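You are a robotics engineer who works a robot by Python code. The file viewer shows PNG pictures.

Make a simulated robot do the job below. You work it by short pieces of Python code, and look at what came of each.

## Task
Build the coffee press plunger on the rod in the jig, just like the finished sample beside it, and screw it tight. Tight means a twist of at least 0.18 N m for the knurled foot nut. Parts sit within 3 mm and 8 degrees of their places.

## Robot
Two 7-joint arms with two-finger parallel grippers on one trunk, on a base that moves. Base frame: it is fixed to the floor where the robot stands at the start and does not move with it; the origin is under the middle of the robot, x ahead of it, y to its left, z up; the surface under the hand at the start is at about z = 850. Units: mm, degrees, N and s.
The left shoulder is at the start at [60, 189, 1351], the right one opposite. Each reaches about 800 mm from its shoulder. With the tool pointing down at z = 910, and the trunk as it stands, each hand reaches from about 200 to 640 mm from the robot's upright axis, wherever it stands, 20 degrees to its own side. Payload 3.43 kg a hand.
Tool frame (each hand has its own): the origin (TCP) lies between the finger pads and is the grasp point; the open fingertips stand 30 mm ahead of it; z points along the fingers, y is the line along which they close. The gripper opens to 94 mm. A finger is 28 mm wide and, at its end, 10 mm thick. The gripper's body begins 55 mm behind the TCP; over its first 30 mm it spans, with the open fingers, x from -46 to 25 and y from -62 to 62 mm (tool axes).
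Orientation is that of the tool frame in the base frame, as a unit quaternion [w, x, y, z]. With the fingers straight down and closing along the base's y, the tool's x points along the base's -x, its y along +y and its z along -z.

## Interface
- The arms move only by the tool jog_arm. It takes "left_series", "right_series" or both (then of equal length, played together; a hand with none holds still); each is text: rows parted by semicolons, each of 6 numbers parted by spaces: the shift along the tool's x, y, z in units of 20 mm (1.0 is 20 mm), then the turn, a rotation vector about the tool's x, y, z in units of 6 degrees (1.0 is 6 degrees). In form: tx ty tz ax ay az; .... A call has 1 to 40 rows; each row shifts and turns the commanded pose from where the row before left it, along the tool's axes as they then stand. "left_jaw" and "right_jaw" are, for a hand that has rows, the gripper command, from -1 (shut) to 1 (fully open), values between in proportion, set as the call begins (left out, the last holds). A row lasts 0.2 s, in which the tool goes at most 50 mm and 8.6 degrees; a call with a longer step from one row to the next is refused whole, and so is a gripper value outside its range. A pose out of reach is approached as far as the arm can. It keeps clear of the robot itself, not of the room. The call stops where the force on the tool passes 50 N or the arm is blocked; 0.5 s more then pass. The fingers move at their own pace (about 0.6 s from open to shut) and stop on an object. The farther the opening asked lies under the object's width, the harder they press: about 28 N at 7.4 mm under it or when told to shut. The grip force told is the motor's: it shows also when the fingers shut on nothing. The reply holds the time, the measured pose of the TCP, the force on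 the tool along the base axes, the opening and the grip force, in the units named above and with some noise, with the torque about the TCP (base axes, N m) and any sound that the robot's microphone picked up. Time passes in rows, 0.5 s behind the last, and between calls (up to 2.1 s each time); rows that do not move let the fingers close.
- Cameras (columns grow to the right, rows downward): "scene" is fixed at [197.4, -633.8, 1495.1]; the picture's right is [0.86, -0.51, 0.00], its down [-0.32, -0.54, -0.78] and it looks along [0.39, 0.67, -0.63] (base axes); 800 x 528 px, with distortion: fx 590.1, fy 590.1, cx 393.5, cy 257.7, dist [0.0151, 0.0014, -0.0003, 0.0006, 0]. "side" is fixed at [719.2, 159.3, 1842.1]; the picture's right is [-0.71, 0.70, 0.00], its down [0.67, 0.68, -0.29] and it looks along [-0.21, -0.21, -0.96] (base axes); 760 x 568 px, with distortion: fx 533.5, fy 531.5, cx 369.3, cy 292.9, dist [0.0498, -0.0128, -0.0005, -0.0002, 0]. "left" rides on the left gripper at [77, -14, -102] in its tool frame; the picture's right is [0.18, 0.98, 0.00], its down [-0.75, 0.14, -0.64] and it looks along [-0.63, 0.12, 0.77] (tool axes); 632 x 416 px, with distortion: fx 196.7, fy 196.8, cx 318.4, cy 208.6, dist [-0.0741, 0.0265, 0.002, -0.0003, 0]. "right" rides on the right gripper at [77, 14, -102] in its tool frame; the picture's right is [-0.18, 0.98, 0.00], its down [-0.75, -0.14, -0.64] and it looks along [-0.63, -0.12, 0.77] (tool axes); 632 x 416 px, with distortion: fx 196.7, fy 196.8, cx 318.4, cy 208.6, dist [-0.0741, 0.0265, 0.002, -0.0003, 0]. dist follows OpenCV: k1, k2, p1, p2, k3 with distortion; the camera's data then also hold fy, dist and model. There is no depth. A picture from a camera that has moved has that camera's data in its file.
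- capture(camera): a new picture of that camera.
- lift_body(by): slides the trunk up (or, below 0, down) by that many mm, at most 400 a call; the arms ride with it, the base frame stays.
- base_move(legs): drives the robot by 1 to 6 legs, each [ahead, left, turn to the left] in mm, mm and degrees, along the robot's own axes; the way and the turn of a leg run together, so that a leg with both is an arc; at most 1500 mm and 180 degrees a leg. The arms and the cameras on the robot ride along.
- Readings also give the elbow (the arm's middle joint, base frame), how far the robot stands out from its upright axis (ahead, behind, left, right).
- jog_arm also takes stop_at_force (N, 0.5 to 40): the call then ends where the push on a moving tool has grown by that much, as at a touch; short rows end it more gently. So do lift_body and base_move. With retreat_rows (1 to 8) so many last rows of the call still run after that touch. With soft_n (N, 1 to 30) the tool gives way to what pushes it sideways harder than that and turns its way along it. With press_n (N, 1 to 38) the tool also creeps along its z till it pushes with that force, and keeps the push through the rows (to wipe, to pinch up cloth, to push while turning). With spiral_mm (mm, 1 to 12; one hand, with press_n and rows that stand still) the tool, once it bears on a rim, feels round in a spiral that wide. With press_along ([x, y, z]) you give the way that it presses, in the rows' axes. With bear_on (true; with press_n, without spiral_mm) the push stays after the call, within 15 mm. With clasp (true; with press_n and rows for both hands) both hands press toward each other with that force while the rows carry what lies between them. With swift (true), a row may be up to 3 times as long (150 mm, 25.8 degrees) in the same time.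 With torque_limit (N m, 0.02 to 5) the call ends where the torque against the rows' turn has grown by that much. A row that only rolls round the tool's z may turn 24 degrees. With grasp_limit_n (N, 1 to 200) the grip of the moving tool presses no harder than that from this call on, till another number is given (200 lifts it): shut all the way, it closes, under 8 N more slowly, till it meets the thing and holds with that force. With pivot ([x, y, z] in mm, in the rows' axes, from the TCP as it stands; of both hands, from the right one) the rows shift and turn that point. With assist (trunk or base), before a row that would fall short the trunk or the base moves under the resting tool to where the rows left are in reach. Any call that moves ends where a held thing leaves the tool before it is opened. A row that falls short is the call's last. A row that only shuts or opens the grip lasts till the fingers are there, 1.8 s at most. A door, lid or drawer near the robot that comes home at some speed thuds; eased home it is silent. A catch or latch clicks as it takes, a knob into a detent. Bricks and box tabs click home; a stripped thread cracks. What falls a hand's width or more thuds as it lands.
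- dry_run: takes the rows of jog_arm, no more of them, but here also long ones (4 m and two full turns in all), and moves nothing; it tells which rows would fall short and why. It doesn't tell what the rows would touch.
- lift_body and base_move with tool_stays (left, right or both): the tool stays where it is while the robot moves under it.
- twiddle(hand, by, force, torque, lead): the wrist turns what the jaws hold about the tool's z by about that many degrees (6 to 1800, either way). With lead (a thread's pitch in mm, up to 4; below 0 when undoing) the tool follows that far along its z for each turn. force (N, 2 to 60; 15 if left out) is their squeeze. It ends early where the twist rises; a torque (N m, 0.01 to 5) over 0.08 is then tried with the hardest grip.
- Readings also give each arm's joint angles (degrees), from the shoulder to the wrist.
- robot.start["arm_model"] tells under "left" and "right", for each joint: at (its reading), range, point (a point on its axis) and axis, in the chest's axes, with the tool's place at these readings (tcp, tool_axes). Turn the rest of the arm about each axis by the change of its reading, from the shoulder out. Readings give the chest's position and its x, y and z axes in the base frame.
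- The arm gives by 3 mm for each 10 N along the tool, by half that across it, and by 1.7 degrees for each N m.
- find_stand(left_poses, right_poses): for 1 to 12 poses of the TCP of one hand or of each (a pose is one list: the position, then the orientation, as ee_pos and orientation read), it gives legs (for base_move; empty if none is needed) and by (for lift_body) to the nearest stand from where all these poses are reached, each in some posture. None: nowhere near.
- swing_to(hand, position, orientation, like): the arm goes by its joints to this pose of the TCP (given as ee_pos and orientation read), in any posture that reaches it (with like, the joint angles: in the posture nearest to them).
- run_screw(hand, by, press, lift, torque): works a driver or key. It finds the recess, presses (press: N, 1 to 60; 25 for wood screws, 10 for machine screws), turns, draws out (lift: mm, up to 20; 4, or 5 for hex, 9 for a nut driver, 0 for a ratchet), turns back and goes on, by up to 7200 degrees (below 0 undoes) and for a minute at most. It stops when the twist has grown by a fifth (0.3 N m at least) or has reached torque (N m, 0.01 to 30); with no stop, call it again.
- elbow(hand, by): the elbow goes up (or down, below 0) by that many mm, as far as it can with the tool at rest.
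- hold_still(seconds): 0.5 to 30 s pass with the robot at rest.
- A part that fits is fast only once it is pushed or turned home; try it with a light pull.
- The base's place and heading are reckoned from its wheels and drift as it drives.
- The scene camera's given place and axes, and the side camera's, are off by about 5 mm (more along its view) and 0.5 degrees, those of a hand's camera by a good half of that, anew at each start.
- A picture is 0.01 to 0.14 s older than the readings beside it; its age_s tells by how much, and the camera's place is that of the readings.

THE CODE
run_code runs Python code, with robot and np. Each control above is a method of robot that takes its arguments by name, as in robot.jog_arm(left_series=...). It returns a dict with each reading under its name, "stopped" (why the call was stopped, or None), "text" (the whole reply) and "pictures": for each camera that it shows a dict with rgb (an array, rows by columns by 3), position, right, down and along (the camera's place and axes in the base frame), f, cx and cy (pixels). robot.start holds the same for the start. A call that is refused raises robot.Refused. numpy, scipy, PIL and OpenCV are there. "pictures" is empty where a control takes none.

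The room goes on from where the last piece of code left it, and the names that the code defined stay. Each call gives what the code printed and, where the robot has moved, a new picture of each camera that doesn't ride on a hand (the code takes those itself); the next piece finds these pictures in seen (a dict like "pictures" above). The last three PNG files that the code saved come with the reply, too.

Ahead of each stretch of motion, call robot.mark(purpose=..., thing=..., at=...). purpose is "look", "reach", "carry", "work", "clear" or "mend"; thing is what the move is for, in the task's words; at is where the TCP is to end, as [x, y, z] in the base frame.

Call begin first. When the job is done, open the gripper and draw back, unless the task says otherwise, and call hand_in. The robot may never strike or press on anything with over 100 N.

Request:
begin()

```text
The code runs in /workdir/runs/start0.
time: 0.0
left_ee_pos: [432.8, 59.7, 1174.4]
left_orientation: [0.001, 0.0, 1.0, 0.0]
left_force: [0.1, -0.1, -0.2]
left_moment: [0.02, 0.04, 0.03]
left_grip_width: 94.1
left_gripper_force: 0.0
left_joint angles: [-19.2, 30.9, 10.4, 104.4, 0.0, 34.3, 19.1]
left_elbow: [262.0, 115.8, 1580.5]
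right_ee_pos: [337.6, -240.6, 1182.5]
right_orientation: [-0.001, 0.0, 1.0, 0.0]
right_force: [-0.9, 0.0, 0.3]
right_moment: [0.01, 0.01, 0.01]
right_grip_width: 93.8
right_gripper_force: 0.0
right_joint angles: [10.3, 9.7, 23.1, 124.0, 0.0, 23.2, -10.3]
right_elbow: [198.5, -214.3, 1623.1]
trunk travel left (down, up): [-923.0, 67.0]
robot x, y, heading: [-1.6, 0.5, 0.0]
stands out: [485.0, 230.0, 272.0, 302.0]
chest position: [2.7, -0.1, 1350.0]
chest axes: [[1.0, 0.0, -0.0014], [0.0, 1.0, 0.0005], [0.0014, -0.0005, 1.0]]
at 0 s; pictures: scene, side
```

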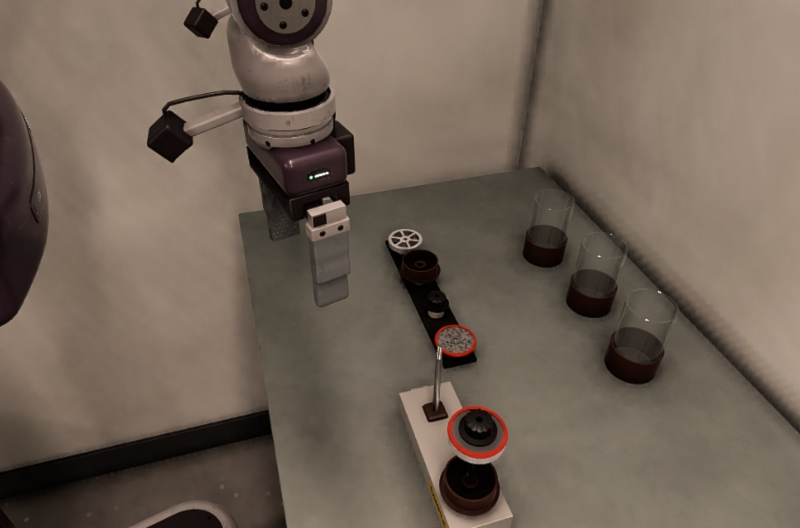

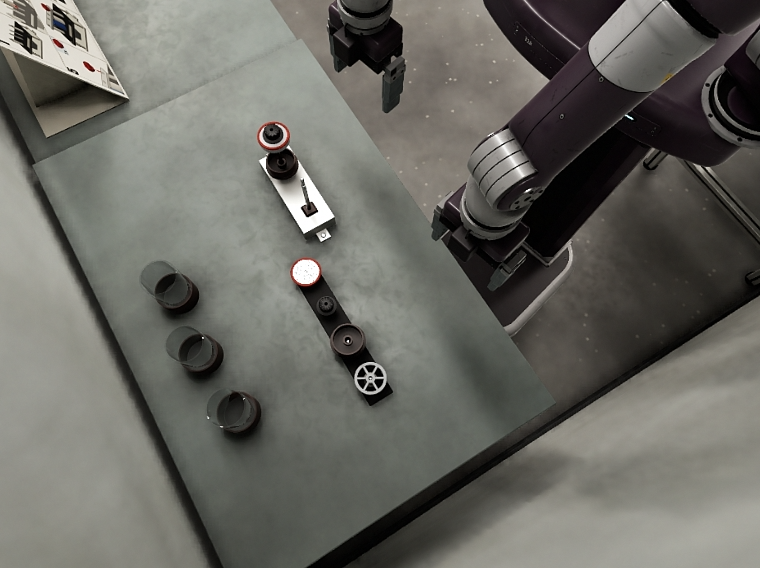

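```python
import numpy as np, cv2
from PIL import Image
print(robot.start.keys())
print(robot.start['arm_model'])
P={}
for c in ['scene','side','left','right']:
    r=robot.capture(camera=c)
    p=r['pictures'][c]; P[c]=p
    print(c,{k:v for k,v in p.items() if k!='rgb'})
    Image.fromarray(p['rgb']).save(f'{c}0.png')
def crop(p,box,s,name):
    im=Image.fromarray(p['rgb'] if isinstance(p,dict) else p).crop(box); im=im.resize((im.width*s,im.height*s),Image.BICUBIC); im.save(name)
crop(P['scene'],(370,210,540,528),4,'a.png')
crop(P['side'],(230,100,420,420),4,'b.png')
crop(P['side'],(0,0,160,160),6,'c.png')
```

```text
dict_keys(['stopped', 'text', 'time', 'left_ee_pos', 'left_orientation', 'left_force', 'left_moment', 'left_grip_width', 'left_gripper_force', 'left_joint angles', 'left_elbow', 'right_ee_pos', 'right_orientation', 'right_force', 'right_moment', 'right_grip_width', 'right_gripper_force', 'right_joint angles', 'right_elbow', 'trunk travel left (down, up)', 'robot x, y, heading', 'stands out', 'chest position', 'chest axes', 'pictures', 'arm_model'])
{'left': {'at': [-19.16, 30.89, 10.37, 104.36, 0.03, 34.31, 19.1], 'range': [[-129.0, 129.0], [-18.0, 155.0], [-26.0, 95.0], [2.0, 147.0], [-164.0, 164.0], [-115.0, 55.0], [-172.0, 172.0]], 'point': [[58.2, 189.5, -99.6], [58.0, 189.6, 0.4], [134.8, 162.9, 136.7], [258.2, 120.0, 233.4], [331.5, 94.6, 181.7], [429.8, 60.4, 30.0], [430.0, 60.3, -40.0]], 'axis': [[-0.0014, 0.0005, 1.0], [0.3282, 0.9446, 0.0], [0.3282, 0.9446, 0.0], [0.3282, 0.9446, 0.0], [-0.5346, 0.1857, 0.8245], [0.3277, 0.9448, -0.0004], [-0.0025, 0.0012, 1.0]], 'slides': [False, False, False, False, False, False, False], 'tcp': [430.3, 60.1, -175.0], 'tool_axes': [[-1.0, 0.0005, -0.0025], [0.0005, 1.0, -0.0012], [0.0025, -0.0012, -1.0]]}, 'right':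 {'at': [10.32, 9.67, 23.09, 124.02, 0.0, 23.19, -10.32], 'range': [[-129.0, 129.0], [-18.0, 155.0], [-26.0, 95.0], [2.0, 147.0], [-164.0, 164.0], [-115.0, 55.0], [-172.0, 172.0]], 'point': [[58.2, -188.2, -99.4], [58.0, -188.1, 0.6], [84.0, -192.8, 157.1], [197.1, -213.3, 272.1], [262.1, -225.2, 206.3], [333.7, -238.3, 37.4], [333.8, -238.3, -32.6]], 'axis': [[0.0014, -0.0005, -1.0], [0.1791, 0.9838, -0.0003], [0.1791, 0.9838, -0.0003], [0.1791, 0.9838, -0.0003], [0.3892, -0.0711, -0.9184], [0.1791, 0.9838, -0.0003], [0.0019, -0.0006, -1.0]], 'slides': [False, False, False, False, False, False, False], 'tcp': [334.1, -238.4, -167.6], 'tool_axes': [[-1.0, 0.0, -0.0019], [0.0, 1.0, -0.0006], [0.0019, -0.0006, -1.0]]}}
scene {'position': array([ 197.4, -633.8, 1495.1]), 'right': array([ 0.8624, -0.5062,  0.    ]), 'down': array([-0.3172, -0.5404, -0.7793]), 'along': array([ 0.3945,  0.6721, -0.6266]), 'f': 590.1, 'cx': 393.5, 'cy': 257.7, 'fy': 590.1, 'dist': array([ 0.0151,  0.0014, -0.0003,  0.0006,  0.    ]), 'model': 'radial', 'age_s': 0.089}
side {'position': array([ 719.2,  159.3, 1842.1]), 'right': array([-0.7092,  0.705 ,  0.    ]), 'down': array([ 0.6739,  0.6778, -0.294 ]), 'along': array([-0.2073, -0.2085, -0.9558]), 'f': 533.5, 'cx': 369.3, 'cy': 292.9, 'fy': 531.5, 'dist': array([ 0.0498, -0.0128, -0.0005, -0.0002,  0.    ]), 'model': 'radial', 'age_s': 0.1}
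left {'position': array([ 356.2,   44.4, 1275.3]), 'right': array([-1.827e-01,  9.832e-01, -4.000e-04]), 'down': array([0.7543, 0.1404, 0.6413]), 'along': array([ 0.6306,  0.1169, -0.7673]), 'f': 196.7, 'cx': 318.4, 'cy': 208.6, 'fy': 196.8, 'dist': array([-0.0741,  0.0265,  0.002 , -0.0003,  0.    ]), 'model': 'radial', 'age_s': 0.018}
right {'position': array([ 260.7, -225. , 1283.7]), 'right': array([ 1.842e-01,  9.829e-01, -1.000e-04]), 'down': array([ 0.7533, -0.141 ,  0.6424]), 'along': array([ 0.6314, -0.1184, -0.7664]), 'f': 196.7, 'cx': 318.4, 'cy': 208.6, 'fy': 196.8, 'dist': array([-0.0741,  0.0265,  0.002 , -0.0003,  0.    ]), 'model': 'radial', 'age_s': 0.018}
at 0 s; pictures: a.png, b.png, c.png
```

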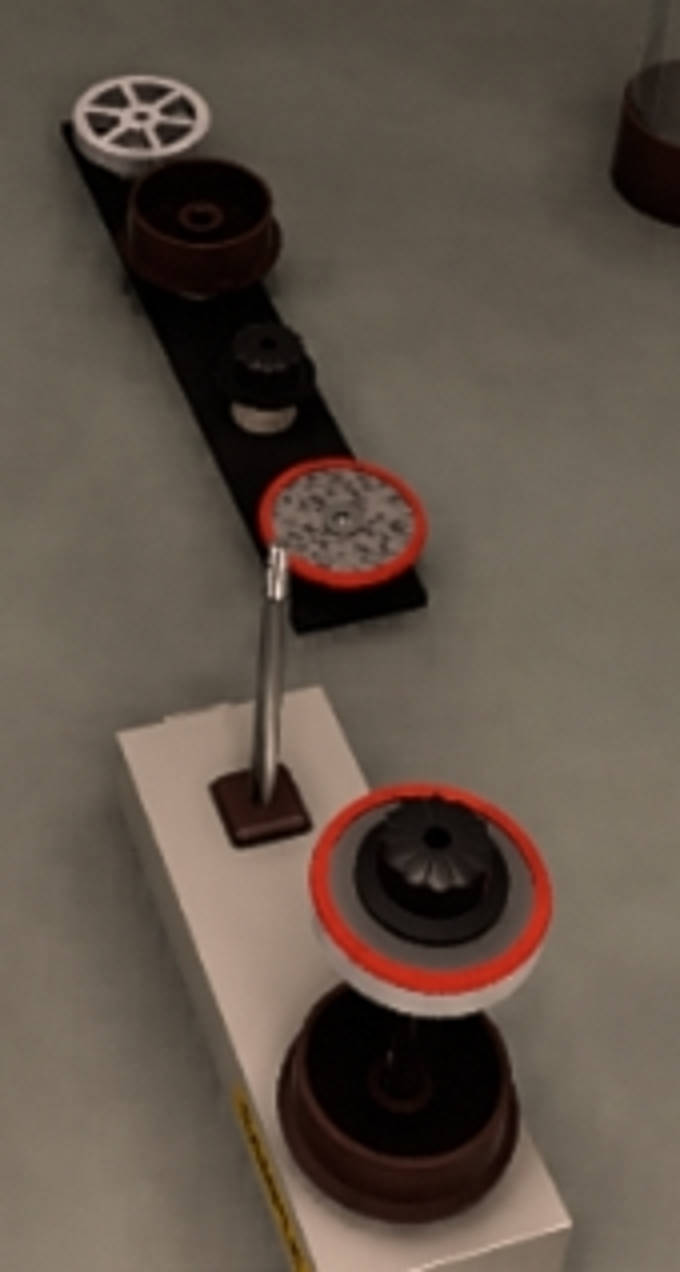

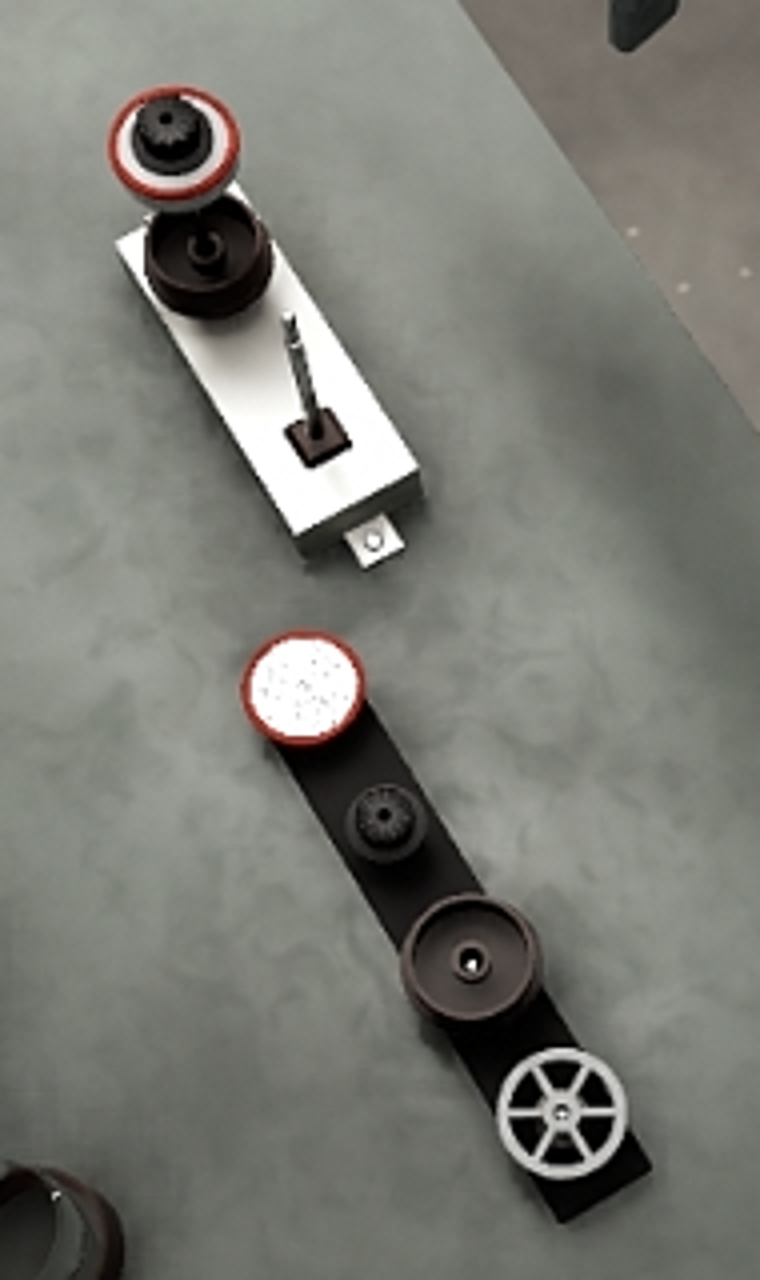

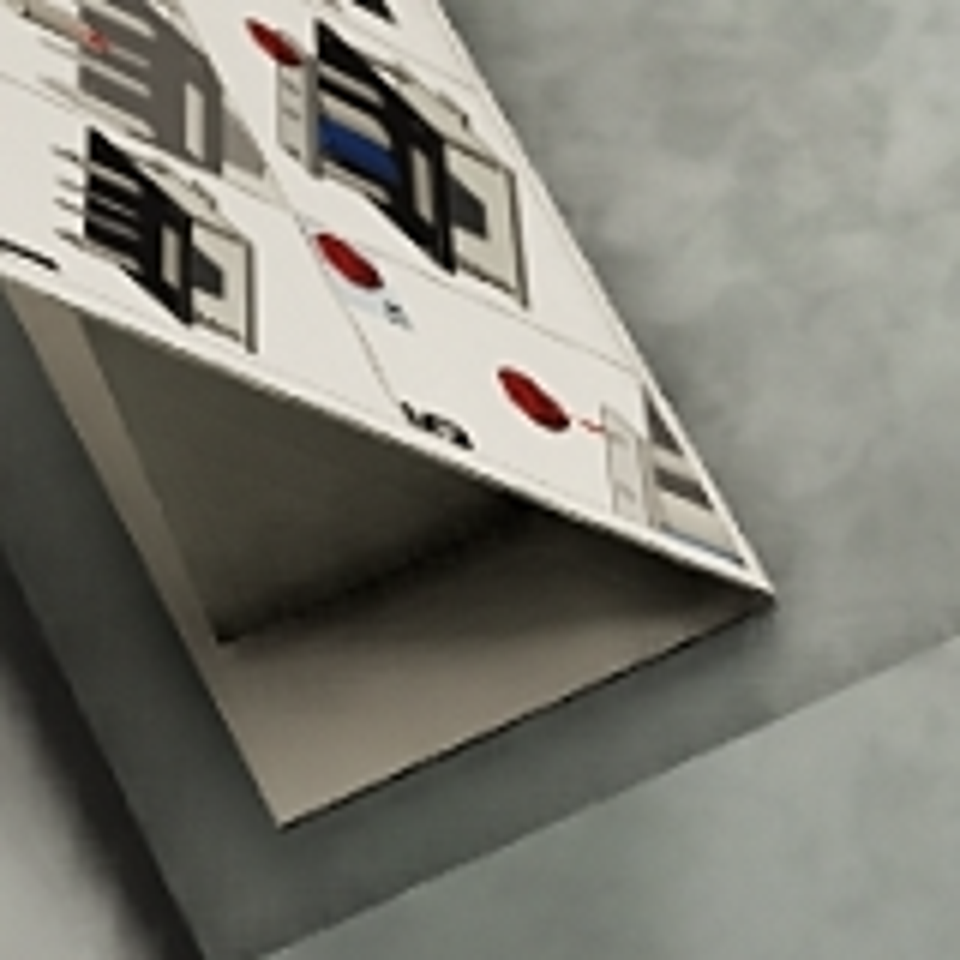

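```python
crop(P['left'],(0,0,632,416),2,'a.png')
crop(P['right'],(0,0,632,416),2,'b.png')
```

```text
at 0 s; pictures: a.png, b.png
```

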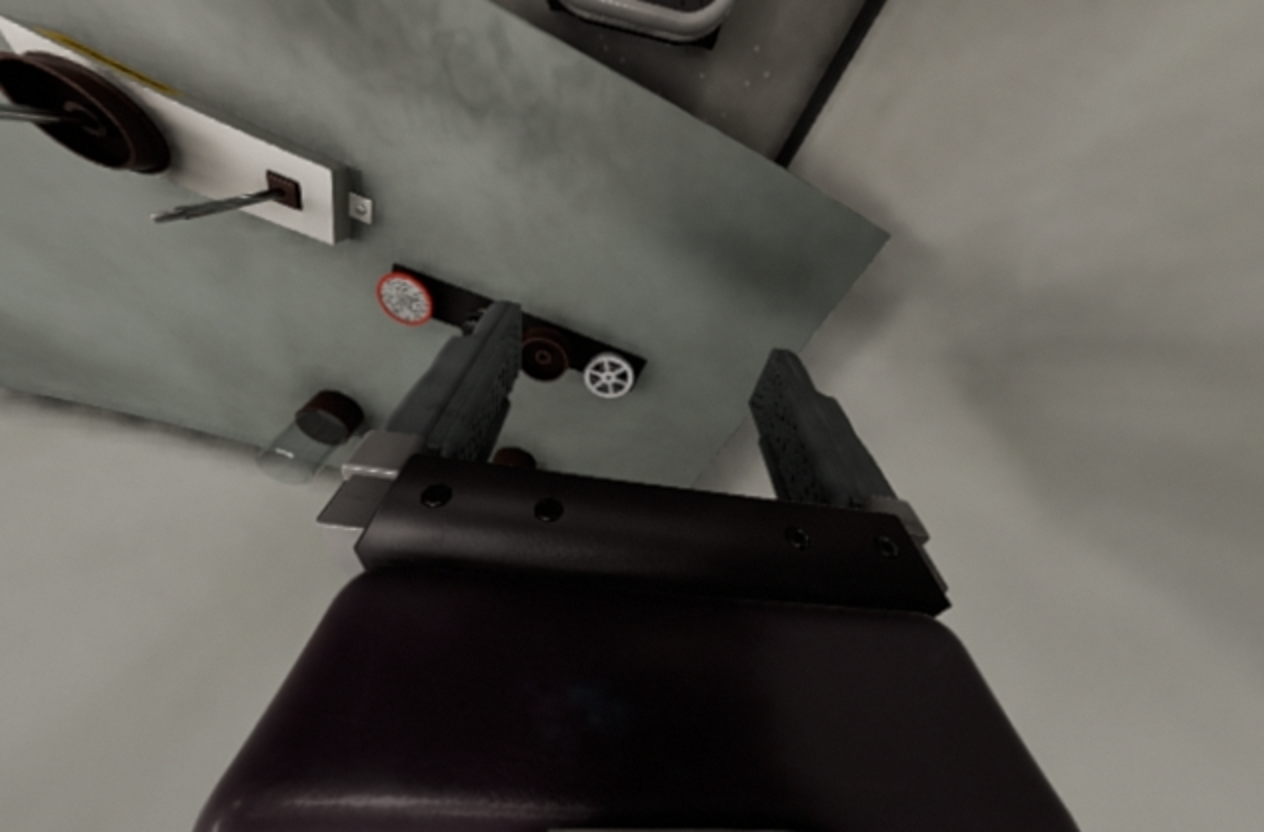

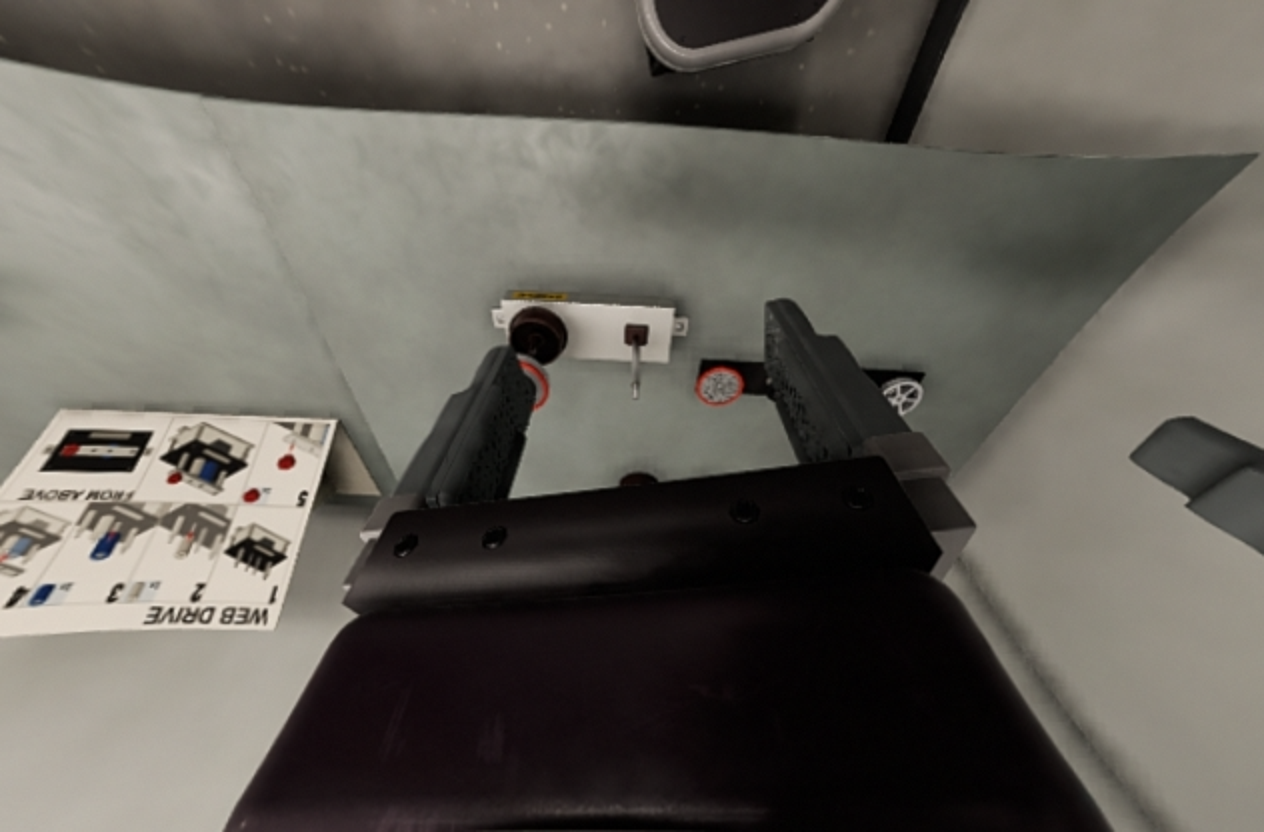

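```python
def avg(c,n=12):
    acc=None
    for i in range(n):
        p=robot.capture(camera=c)['pictures'][c]
        acc=p['rgb'].astype(float) if acc is None else acc+p['rgb']
    q=dict(p); q['rgbf']=acc/n; q['rgb']=np.clip(acc/n,0,255).round().astype(np.uint8); return q
def crop(p,box,s,name,gamma=1.0):
    a=p['rgbf'] if 'rgbf' in p else p['rgb'].astype(float)
    a=a[box[1]:box[3],box[0]:box[2]]
    a=cv2.resize(a.astype(np.float32),None,fx=s,fy=s,interpolation=cv2.INTER_CUBIC)
    a=255*(np.clip(a,0,255)/255)**gamma
    Image.fromarray(a.astype(np.uint8)).save(name)
A={c:avg(c) for c in ['scene','side','left','right']}
crop(A['scene'],(410,380,530,528),8,'a.png',0.6)
crop(A['scene'],(375,220,495,375),8,'b.png',0.6)
crop(A['side'],(245,110,345,250),8,'c.png',0.7)
print(robot.capture(camera='scene')['text'])
```

```text
taken
at 0 s; pictures: a.png, b.png, c.png
```

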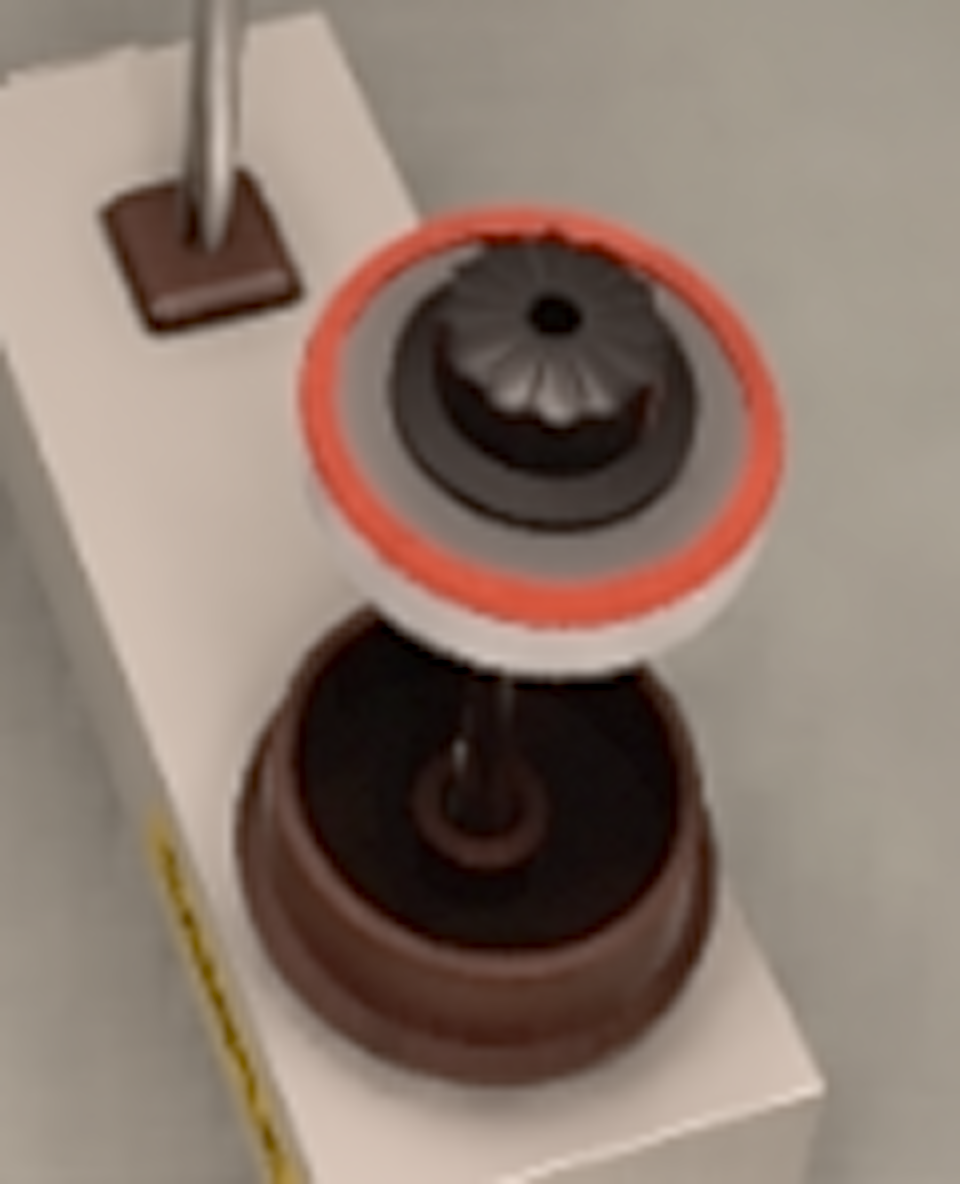

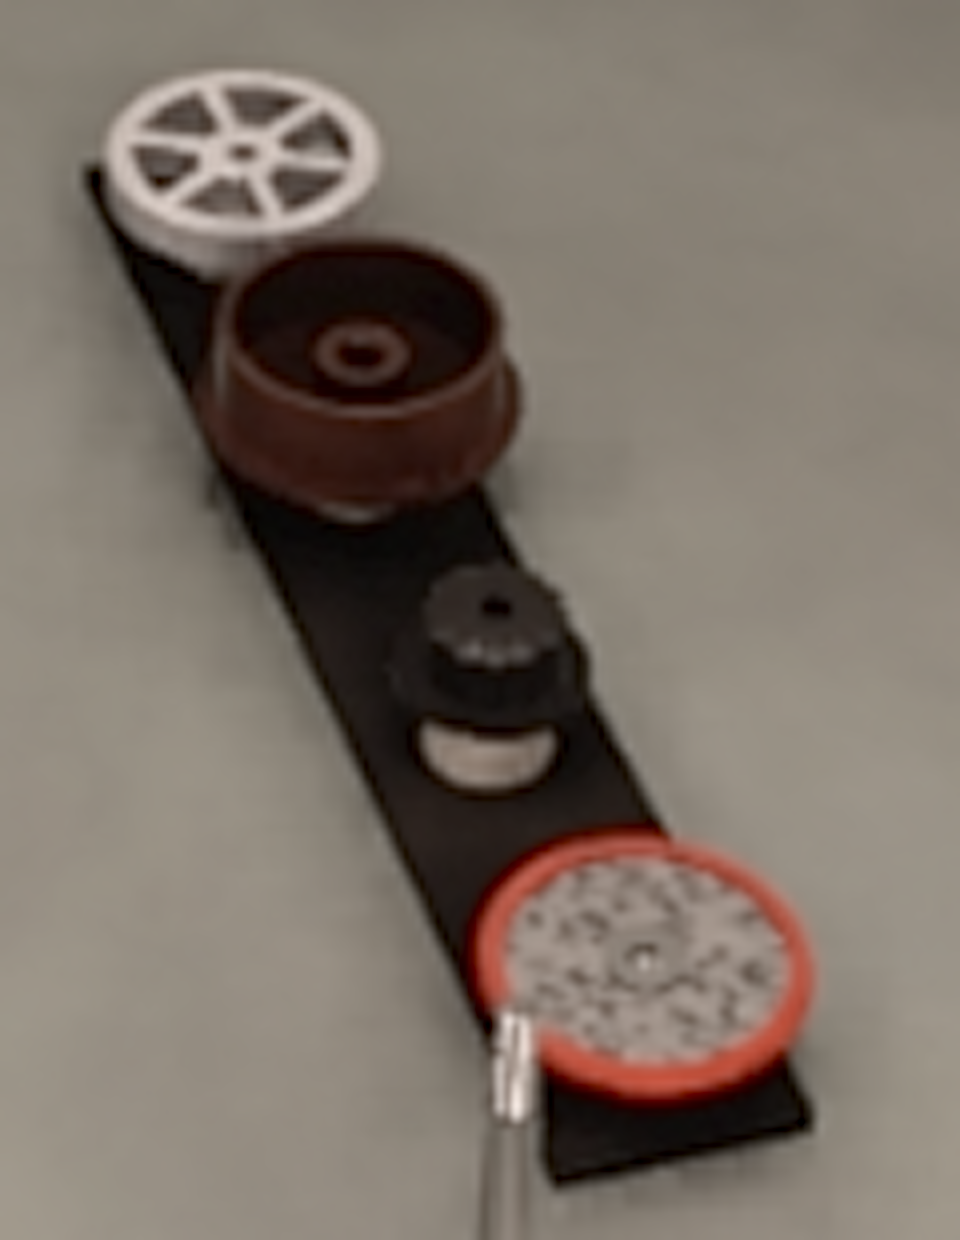

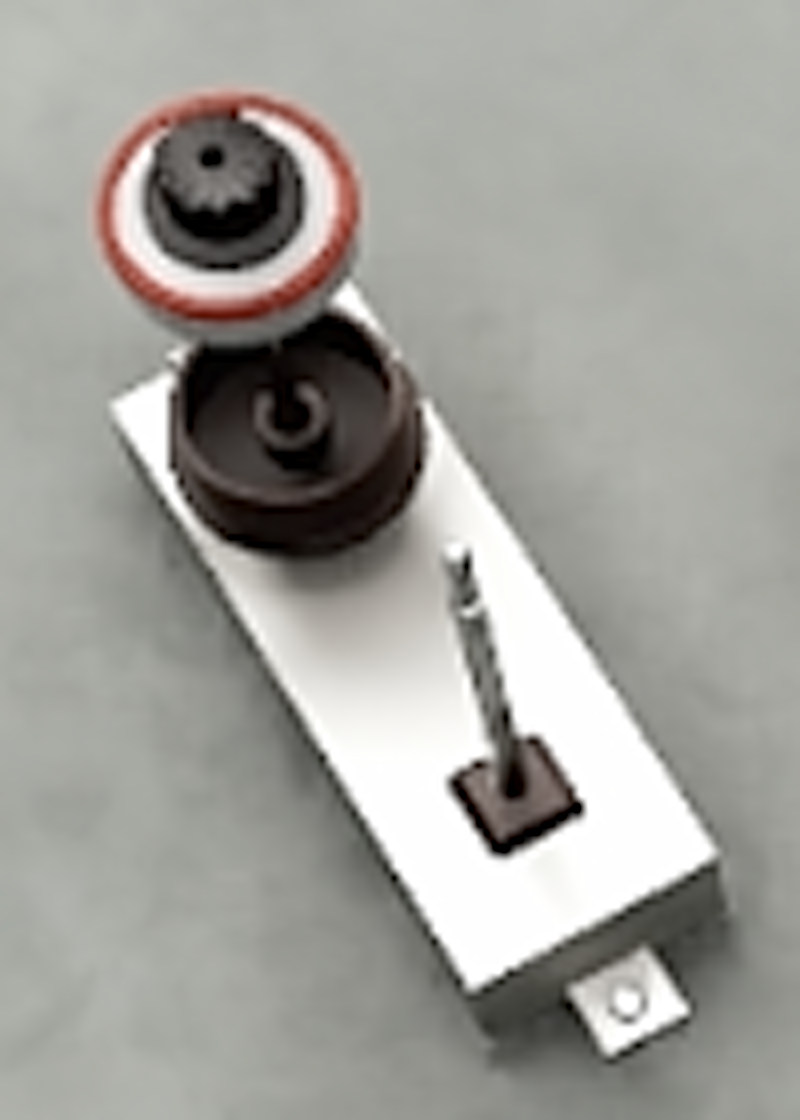

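```python
crop(A['side'],(280,250,400,410),8,'a.png',0.7)
crop(A['left'],(60,70,340,210),5,'b.png',0.7)
crop(A['right'],(235,135,475,215),6,'c.png',0.7)
```

```text
at 0 s; pictures: a.png, b.png, c.png
```

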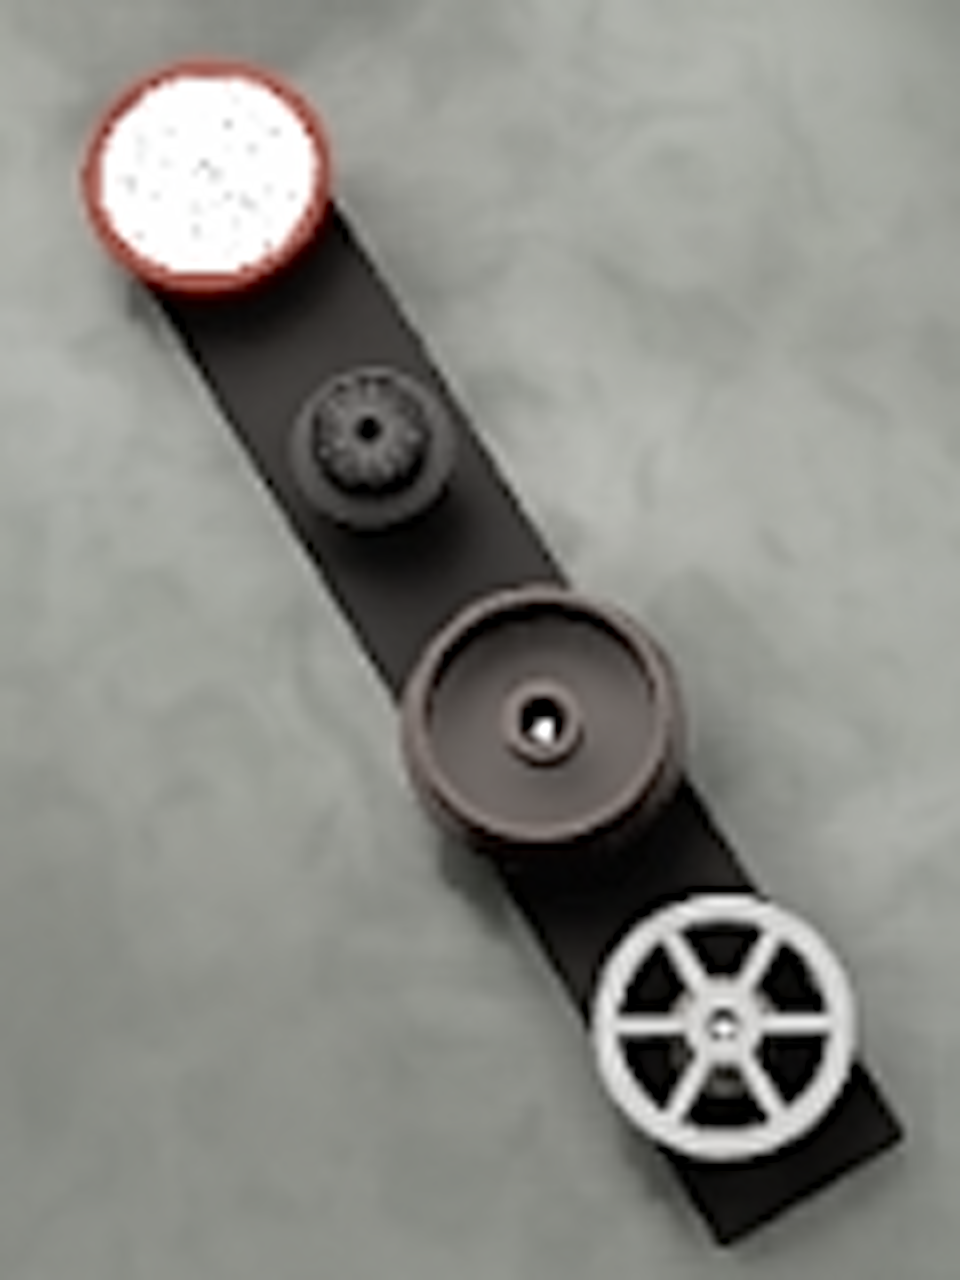

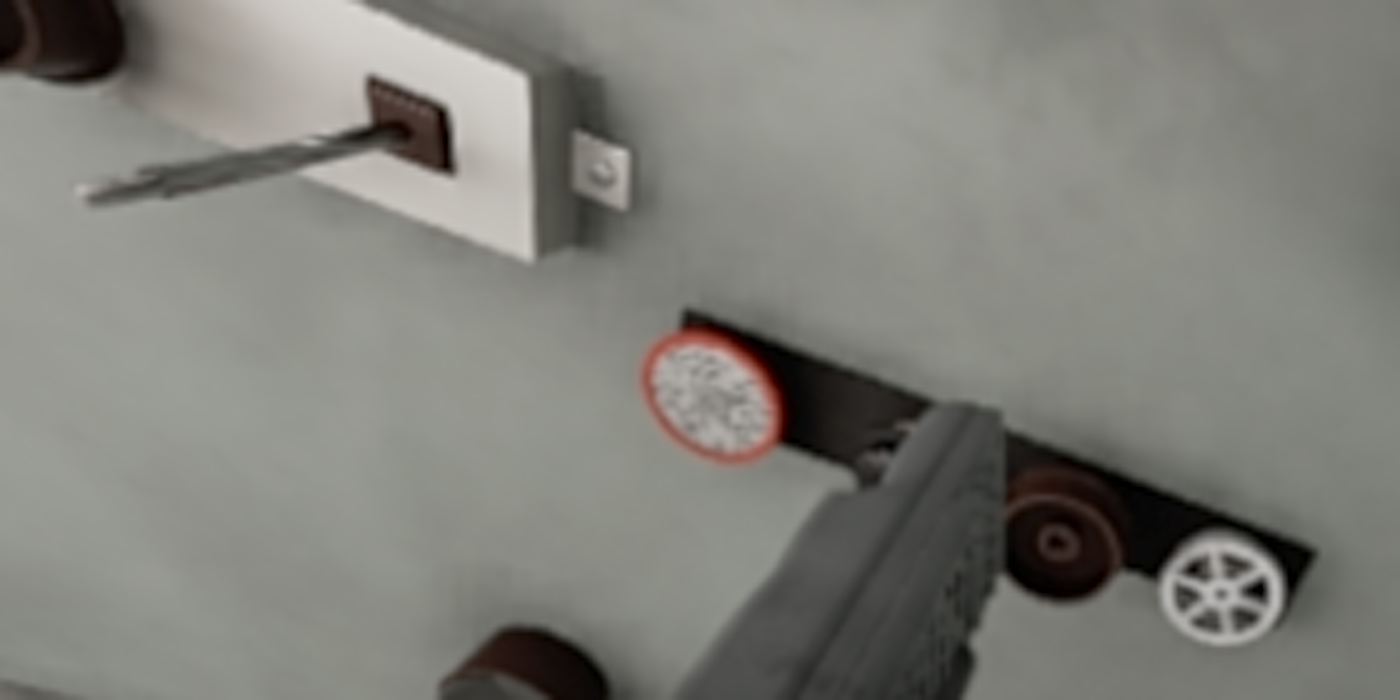

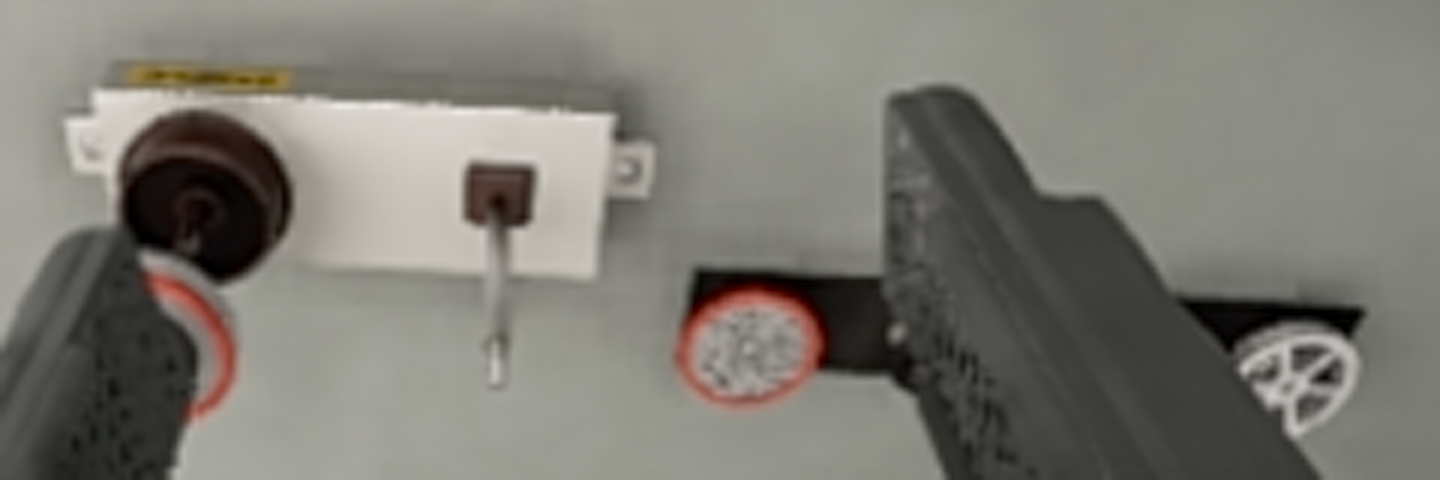

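```python
from scipy.spatial.transform import Rotation as Rot
from scipy.optimize import least_squares
def camR(p):
    R=np.array([p['right'],p['down'],p['along']]); U,S,V=np.linalg.svd(R); return U@V
def proj(p,X,d=None):
    R=camR(p); X=np.atleast_2d(X).astype(float); Y=(X-p['position'])@R.T
    if d is not None:
        Y=(Y-d[:3])@Rot.from_rotvec(np.radians(d[3:6])).as_matrix()
    x=Y[:,0]/Y[:,2]; y=Y[:,1]/Y[:,2]; k1,k2,p1,p2,k3=p['dist']; r2=x*x+y*y
    f=1+k1*r2+k2*r2**2+k3*r2**3
    xd=x*f+2*p1*x*y+p2*(r2+2*x*x); yd=y*f+p1*(r2+2*y*y)+2*p2*x*y
    return np.c_[p['f']*xd+p['cx'],p['fy']*yd+p['cy']]
def ray(p,uv,d=None):
    K=np.array([[p['f'],0,p['cx']],[0,p['fy'],p['cy']],[0,0,1]])
    n=cv2.undistortPointsIter(np.array([[uv]],float),K,np.array(p['dist'],float),None,None,(3,100,1e-9))[0,0]
    v=np.array([n[0],n[1],1.]); o=np.zeros(3)
    if d is not None:
        v=Rot.from_rotvec(np.radians(d[3:6])).as_matrix()@v; o=d[:3]
    R=camR(p); v=R.T@v
    return p['position']+R.T@o, v/np.linalg.norm(v)
def onz(p,uv,z,d=None):
    o,v=ray(p,uv,d); return o+v*(z-o[2])/v[2]
def tri(rays):
    M=sum(np.eye(3)-np.outer(v,v) for o,v in rays); b=sum((np.eye(3)-np.outer(v,v))@o for o,v in rays); return np.linalg.solve(M,b)
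def px(x0,y0,s): return lambda u,v:(x0+(u+.5)/s-.5,y0+(v+.5)/s-.5)
sa=px(410,380,8); sb=px(375,220,8); dc=px(245,110,8); da=px(280,250,8); lb=px(60,70,5); rc=px(235,135,6)
OBS={
'spoke':{'scene':sb(242,152),'side':da(724,1025),'left':lb(1221,593),'right':rc(1288,386)},
'lidhub':{'scene':sb(362,353),'side':da(542,718),'left':lb(1059,543)},
'nut':{'scene':sb(496,606),'side':da(368,429)},
'mesh':{'scene':sb(644,960),'side':da(207,175),'left':lb(713,397),'right':rc(750,349)},
'tip':{'scene':sb(517,1019),'side':dc(456,553),'left':lb(84,197),'right':rc(497,381)},
'rodbase':{'scene':sa(203,235),'side':dc(514,786),'left':lb(402,130),'right':rc(498,201)},
'snut':{'scene':sa(554,315),'side':dc(210,157)},
'slidhub':{'scene':sa(481,805),'side':dc(290,415),'right':rc(198,210)},
'j1':{'scene':sa(322,10),'side':dc(474,992),'left':lb(533,263),'right':rc(597,276)},
'j2':{'scene':(399.2,393.3),'side':dc(720,857),'left':lb(529,73),'right':rc(615,114)},
'j3':{'scene':sa(824,1087),'side':dc(109,404)},
'bolt':{'side':dc(628,1000),'left':lb(601,172),'right':rc(629,167)},
'rk1':{'scene':sb(84,172),'side':da(904,1136),'left':lb(1317,552),'right':rc(1366,311)},
}
def bundle(OBS,views,camof,sig_px=0.3):
    names=list(OBS); cams=sorted(set(camof.values()))
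    X0=[tri([ray(views[c],uv) for c,uv in OBS[n].items()]) for n in names]
    def un(x): return {c:x[6*i:6*i+6] for i,c in enumerate(cams)}, x[6*len(cams):].reshape(-1,3)
    def f(x):
        D,X=un(x); r=[]
        for n,Xi in zip(names,X):
            for c,uv in OBS[n].items(): r+=list((proj(views[c],Xi,D[camof[c]])[0]-uv)/sig_px)
        for c in cams:
            s=np.array([3,3,5,.3,.3,.3])*(1 if c in('scene','side') else .6); r+=list(D[c]/s)
        return np.array(r)
    s=least_squares(f,np.r_[np.zeros(6*len(cams)),np.ravel(X0)])
    D,X=un(s.x); C=np.linalg.inv(s.jac.T@s.jac); sd=np.sqrt(np.diag(C))[6*len(cams):].reshape(-1,3)
    for n,Xi,x0,e in zip(names,X,X0,sd):
        print(n,Xi.round(1),x0.round(1),e.round(1),{c:(proj(views[c],Xi,D[camof[c]])[0]-uv).round(1).tolist() for c,uv in OBS[n].items()})
    for c in cams: print(c,D[c].round(2))
    return D,dict(zip(names,X))
D,X=bundle(OBS,A,{c:c for c in A})
```

```text
spoke [623.2  58.3 881.7] [624.5  60.4 880.4] [2.4 1.8 3.2] {'scene': [0.1, 0.1], 'side': [-0.0, -0.1], 'left': [0.1, -0.0], 'right': [0.2, 0.2]}
lidhub [604.2 -19.5 889.1] [605.4 -17.1 888.5] [2.3 1.6 3. ] {'scene': [-0.1, -0.0], 'side': [-0.0, 0.1], 'left': [-0.1, -0.0]}
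nut [585.2 -97.3 890.2] [586.8 -93.5 888.7] [2.2 1.6 2.9] {'scene': [-0.0, -0.0], 'side': [-0.1, 0.0]}
mesh [ 566.1 -174.9  874.5] [ 567.  -173.1  872.9] [2.1 1.6 3. ] {'scene': [-0.1, 0.2], 'side': [0.2, -0.1], 'left': [-0.0, 0.4], 'right': [0.1, 0.2]}
tip [ 471.9 -265.7  996.8] [ 472.6 -264.   995.9] [1.8 1.6 2.4] {'scene': [0.1, 0.0], 'side': [0.1, 0.2], 'left': [-0.1, 0.0], 'right': [0.1, -0.1]}
rodbase [ 472.1 -265.6  883.4] [ 472.9 -263.9  882.1] [1.9 1.7 2.9] {'scene': [0.2, -0.1], 'side': [-0.0, -0.0], 'left': [-0.0, -0.2], 'right': [0.2, -0.1]}
snut [ 446.5 -372.4 1008.3] [ 447.4 -369.1 1005.6] [1.8 1.8 2.5] {'scene': [-0.0, 0.0], 'side': [-0.0, 0.0]}
slidhub [ 446.  -372.7  899.1] [ 446.6 -371.   897.5] [1.9 1.9 3. ] {'scene': [0.1, -0.1], 'side': [0.0, -0.1], 'right': [0.0, -0.3]}
j1 [ 515.7 -234.6  878.4] [ 516.6 -232.6  877. ] [2.  1.6 2.9] {'scene': [-0.1, -0.1], 'side': [-0.3, -0.2], 'left': [0.4, -0.2], 'right': [-0.2, 0.2]}
j2 [ 447.7 -218.1  877.6] [ 448.5 -216.1  876.1] [1.8 1.6 2.9] {'scene': [-0.2, 0.1], 'side': [-0.0, -0.0], 'left': [-0.1, 0.4], 'right': [-0.1, -0.2]}
j3 [ 470.5 -419.7  877.3] [ 471.4 -416.5  873.6] [2.  2.1 3.2] {'scene': [0.0, -0.0], 'side': [0.0, -0.0]}
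bolt [ 484.2 -215.4  852.3] [ 484.2 -213.2  850.7] [2.  1.7 3.2] {'side': [0.1, 0.1], 'left': [0.0, -0.2], 'right': [-0.1, 0.3]}
rk1 [609.  102.7 853.4] [610.5 105.1 852.2] [2.4 1.9 3.4] {'scene': [0.1, -0.2], 'side': [0.1, 0.0], 'left': [-0.1, -0.1], 'right': [-0.2, -0.2]}
left [-0.04  0.24 -2.53  0.   -0.    0.  ]
right [ 0.7  -0.6   0.85 -0.06 -0.05  0.07]
scene [ 1.18  0.77  0.28 -0.06 -0.22 -0.03]
side [-1.01 -0.12  0.04  0.2  -0.2   0.01]
at 0 s; pictures: none, as the robot has not moved
```

```python
def circ(c,z,r,n=180):
    t=np.linspace(0,2*np.pi,n,endpoint=False); return np.c_[c[0]+r*np.cos(t),c[1]+r*np.sin(t),np.full(n,z)]
def fitzr(c,pts,z0,r0):
    def f(x):
        return [np.linalg.norm(onz(A[cam],uv,x[0],D[cam])[:2]-c[:2])-x[1] for cam,uv in pts]
    s=least_squares(f,[z0,r0]); return s.x.round(1),np.round(s.fun,1)
S=lambda fn,cam,l:[(cam,fn(*q)) for q in l]
print('lid top outer',fitzr(X['lidhub'],S(sb,'scene',[(365,238),(365,416),(222,325),(508,328)])+S(da,'side',[(540,843),(412,718),(674,718)]),890,29))
print('lid flange',fitzr(X['lidhub'],S(sb,'scene',[(198,405),(522,402),(365,510),(470,483),(260,485)]),875,32))
print('spoke top',fitzr(X['spoke'],S(sb,'scene',[(242,70),(104,152),(381,155),(242,240)])+S(da,'side',[(724,892),(593,1025),(857,1025)]),881,28))
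print('spoke bot',fitzr(X['spoke'],S(sb,'scene',[(225,278),(150,250),(108,200),(370,215)]),872,28))
print('mesh',fitzr(X['mesh'],S(sb,'scene',[(640,829),(473,955),(816,975),(650,1102)])+S(da,'side',[(205,58),(83,178),(332,178)]),874,28))
print('nut top',fitzr(X['nut'],S(sb,'scene',[(495,563),(422,615),(568,615),(495,668)])+S(da,'side',[(312,432),(428,432)]),888,13))
print('nut flange',fitzr(X['nut'],S(sb,'scene',[(388,665),(592,670),(490,735)])+S(da,'side',[(291,447),(455,447),(372,528)]),874,19))
print('pedestal bot',fitzr(X['nut'],S(sb,'scene',[(418,742),(557,742),(487,792)]),855,12))
sc=(X['snut']+X['slidhub'])/2
print('S mesh',fitzr(sc,S(sa,'scene',[(530,205),(297,395),(786,440),(560,628)])+S(dc,'side',[(228,92),(96,208),(361,208),(228,321)]),990,28))
print('S spoke bot',fitzr(sc,S(sa,'scene',[(560,682),(380,610),(700,630),(320,520),(770,530)]),980,28))
print('S nut flange',fitzr(sc,S(sa,'scene',[(390,385),(698,405),(555,532)])+S(dc,'side',[(143,190),(305,195),(225,270)]),992,19))
print('S nut top',fitzr(sc,S(sa,'scene',[(552,230),(443,310),(665,335),(560,428)]),1005,13))
print('S nut knurl bottom',fitzr(sc,S(sa,'scene',[(432,370),(555,478),(650,425),(470,445)]),995,13))
print('S lid top',fitzr(sc,S(sa,'scene',[(278,750),(700,790),(500,975),(370,610)]),900,29))
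print('S lid flange',fitzr(sc,S(sa,'scene',[(235,835),(720,880),(500,1088),(330,1020),(650,1020)]),885,32))
print('shoulder', tri([ray(A['scene'],sb(510,1117),D['scene']),ray(A['side'],dc(468,605),D['side']),(X['tip'],np.array([0,0,1.]))]))
```

```text
lid top outer (array([896.2,  29.1]), array([-0.6, -0.8, -0.9,  0.1,  1. , -0. ,  1.2]))
lid flange (array([876. ,  32.9]), array([-0. ,  0.1,  0.2, -0.2, -0. ]))
spoke top (array([881.7,  29.9]), array([ 0.4, -0.1, -0.1,  0.5,  0. , -0.6, -0. ]))
spoke bot (array([870.4,  28.7]), array([ 0.6, -0.9,  0.4, -0.2]))
mesh (array([874.6,  31. ]), array([ 2.2, -0.7, -0.4,  2. , -0.9, -0.9, -1.3]))
nut top (array([887.9,  14. ]), array([ 0.7, -0.2, -0.2,  0.6, -0.9, -0.1]))
nut flange (array([875. ,  19.4]), array([ 0.5, -0.4, -0.2, -0.2, -0.1,  0.4]))
pedestal bot (array([854.3,  13.5]), array([ 0., -0., -0.]))
S mesh (array([989.2,  30.4]), array([ 0.7, -0.2, -0. ,  0.1, -0.3, -0.8,  0.7, -0.1]))
S spoke bot (array([977.3,  29.5]), array([ 0.8, -0.3, -0.1, -1.1,  0.7]))
S nut flange (array([991.8,  18.8]), array([-0.1,  0.5,  0.3, -0.2, -0.3, -0.2]))
S nut top (array([1006.3,   14. ]), array([ 0.4, -0.7, -0.2,  0.5]))
S nut knurl bottom (array([995.3,  13.8]), array([-0. ,  0.1,  0.1, -0.1]))
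S lid top (array([906.2,  28.6]), array([-0.2,  0.1,  0.1,  0. ]))
S lid flange (array([887. ,  33.1]), array([ 0.2,  0.2,  0.7, -0.1, -1. ]))
shoulder [ 472.13420191 -265.41049296  975.48726156]
at 0 s; pictures: none, as the robot has not moved
```

```python
def Rq(q): return Rot.from_quat([q[1],q[2],q[3],q[0]]).as_matrix()
def qR(R):
    q=Rot.from_matrix(R).as_quat(); return [q[3],q[0],q[1],q[2]]
R0=np.diag([-1.,1,-1])
def ori(az,tilt): return Rot.from_euler('z',az,degrees=True).as_matrix()@Rot.from_euler('y',-tilt,degrees=True).as_matrix()@R0
def fwd(az): return np.array([np.cos(np.radians(az)),np.sin(np.radians(az)),0])
UP=np.array([0,0,1.])
def rows_from(poses):
    out=[]
    for (p0,Ra),(p1,Rb) in zip(poses[:-1],poses[1:]):
        t=Ra.T@(np.array(p1)-p0)/20; w=np.degrees(Rot.from_matrix(Ra.T@Rb).as_rotvec())/6
        out.append(' '.join(f'{v:.5f}' for v in np.r_[t,w]))
    return '; '.join(out)
def pose(r,h='right'): return np.array(r[h+'_ee_pos'],float),Rq(r[h+'_orientation'])
r=robot.capture(camera='right'); print(r.keys())
print(ori(17,45).round(2))
st=pose(robot.start)
def line(a,b,n):
    w=Rot.from_matrix(a[1].T@b[1]).as_rotvec()
    return [(a[0]+(b[0]-a[0])*s,a[1]@Rot.from_rotvec(w*s).as_matrix()) for s in np.linspace(0,1,n+1)[1:]]
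def xyz(c,z): return np.array([c[0],c[1],z],float)
lidg=(xyz(X['lidhub'],910)-11*fwd(17),ori(17,45))
rodh=(xyz(X['tip'],1050)-11*fwd(-14),ori(-14,45))
rods=(xyz(X['tip'],921)-11*fwd(-14),ori(-14,45))
seq=[st]+line(st,(lidg[0]+60*UP,lidg[1]),8)+[lidg,(lidg[0]+100*UP,lidg[1])]
seq+=line(seq[-1],rodh,5)+line(rodh,rods,3)+[rodh]
spg=(xyz(X['spoke'],898)-8*fwd(24),ori(24,35))
seq+=line(rodh,(spg[0]+60*UP,spg[1]),6)+[spg]
print(len(seq)); print(robot.dry_run(right_series=rows_from(seq))['text'])
for nm,g in [('nut',(xyz(X['nut'],906),ori(10,0))),('mesh',(xyz(X['mesh'],893),ori(0,0))),('spoke',(xyz(X['spoke'],896),ori(20,0)))]:
    print(nm,robot.dry_run(right_series=rows_from([st]+line(st,(g[0]+60*UP,g[1]),6)+[g]))['text'])
def overlay(p,polys,box,s,name,d=None,gamma=.7):
    a=p['rgbf'] if 'rgbf' in p else p['rgb'].astype(float)
    a=cv2.resize(a[box[1]:box[3],box[0]:box[2]].astype(np.float32),None,fx=s,fy=s,interpolation=cv2.INTER_CUBIC)
    a=np.ascontiguousarray((255*(np.clip(a,0,255)/255)**gamma).astype(np.uint8))
    for Q in polys:
        for u in (proj(p,Q,d)-box[:2]+.5)*s-.5:
            if np.all(np.abs(u)<1e4): cv2.circle(a,(int(round(u[0])),int(round(u[1]))),1,(0,255,0),-1)
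    Image.fromarray(a).save(name)
def seg(a,b,n=15): return np.linspace(a,b,n)
def fingers(ps,w):
    L=[]
    for sy in(-1,1):
        for yy in (w/2,w/2+10):
            c=[(14,sy*yy,-10),(14,sy*yy,30),(-14,sy*yy,30),(-14,sy*yy,-10)]
            L+=[seg(c[i],c[i+1]) for i in range(3)]
    c=[(25,-62,-55),(25,62,-55),(-46,62,-55),(-46,-62,-55),(25,-62,-55)]
    L+=[seg(c[i],c[i+1]) for i in range(4)]
    return [l@ps[1].T+ps[0] for l in L]
overlay(A['scene'],fingers(st,94),(130,80,380,320),4,'a.png',D['scene'])
overlay(A['right'],fingers(st,94),(160,130,500,320),4,'b.png',D['right'])
overlay(A['side'],fingers(st,94),(310,0,430,120),8,'c.png',D['side'])
```

```text
dict_keys(['stopped', 'text', 'taken', 'pictures'])
[[-0.68 -0.29  0.68]
 [-0.21  0.96  0.21]
 [-0.71  0.   -0.71]]
27
right hand would fall short: row 8, 25, 26 (row 8: joint 3, 4 at its end (1 is at the shoulder); short by 39.0 mm and 5.0 degrees; the last pose is in reach with the trunk moved by -250.0 mm; with assist the robot looks for a place from which the rows are in reach)
nut every row is in reach
mesh every row is in reach
spoke right hand would fall short: row 6, 7 (row 6: joint 6 at its end (1 is at the shoulder); short by 65.0 mm and 3.0 degrees; no clear posture reaches the last pose from here; it does with the base 71.0 mm ahead and 71.0 to the left and the trunk moved by -150.0; with assist the robot looks for a place from which the rows are in reach)
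at 0 s; pictures: scene, side, a.png, b.png, c.png
```

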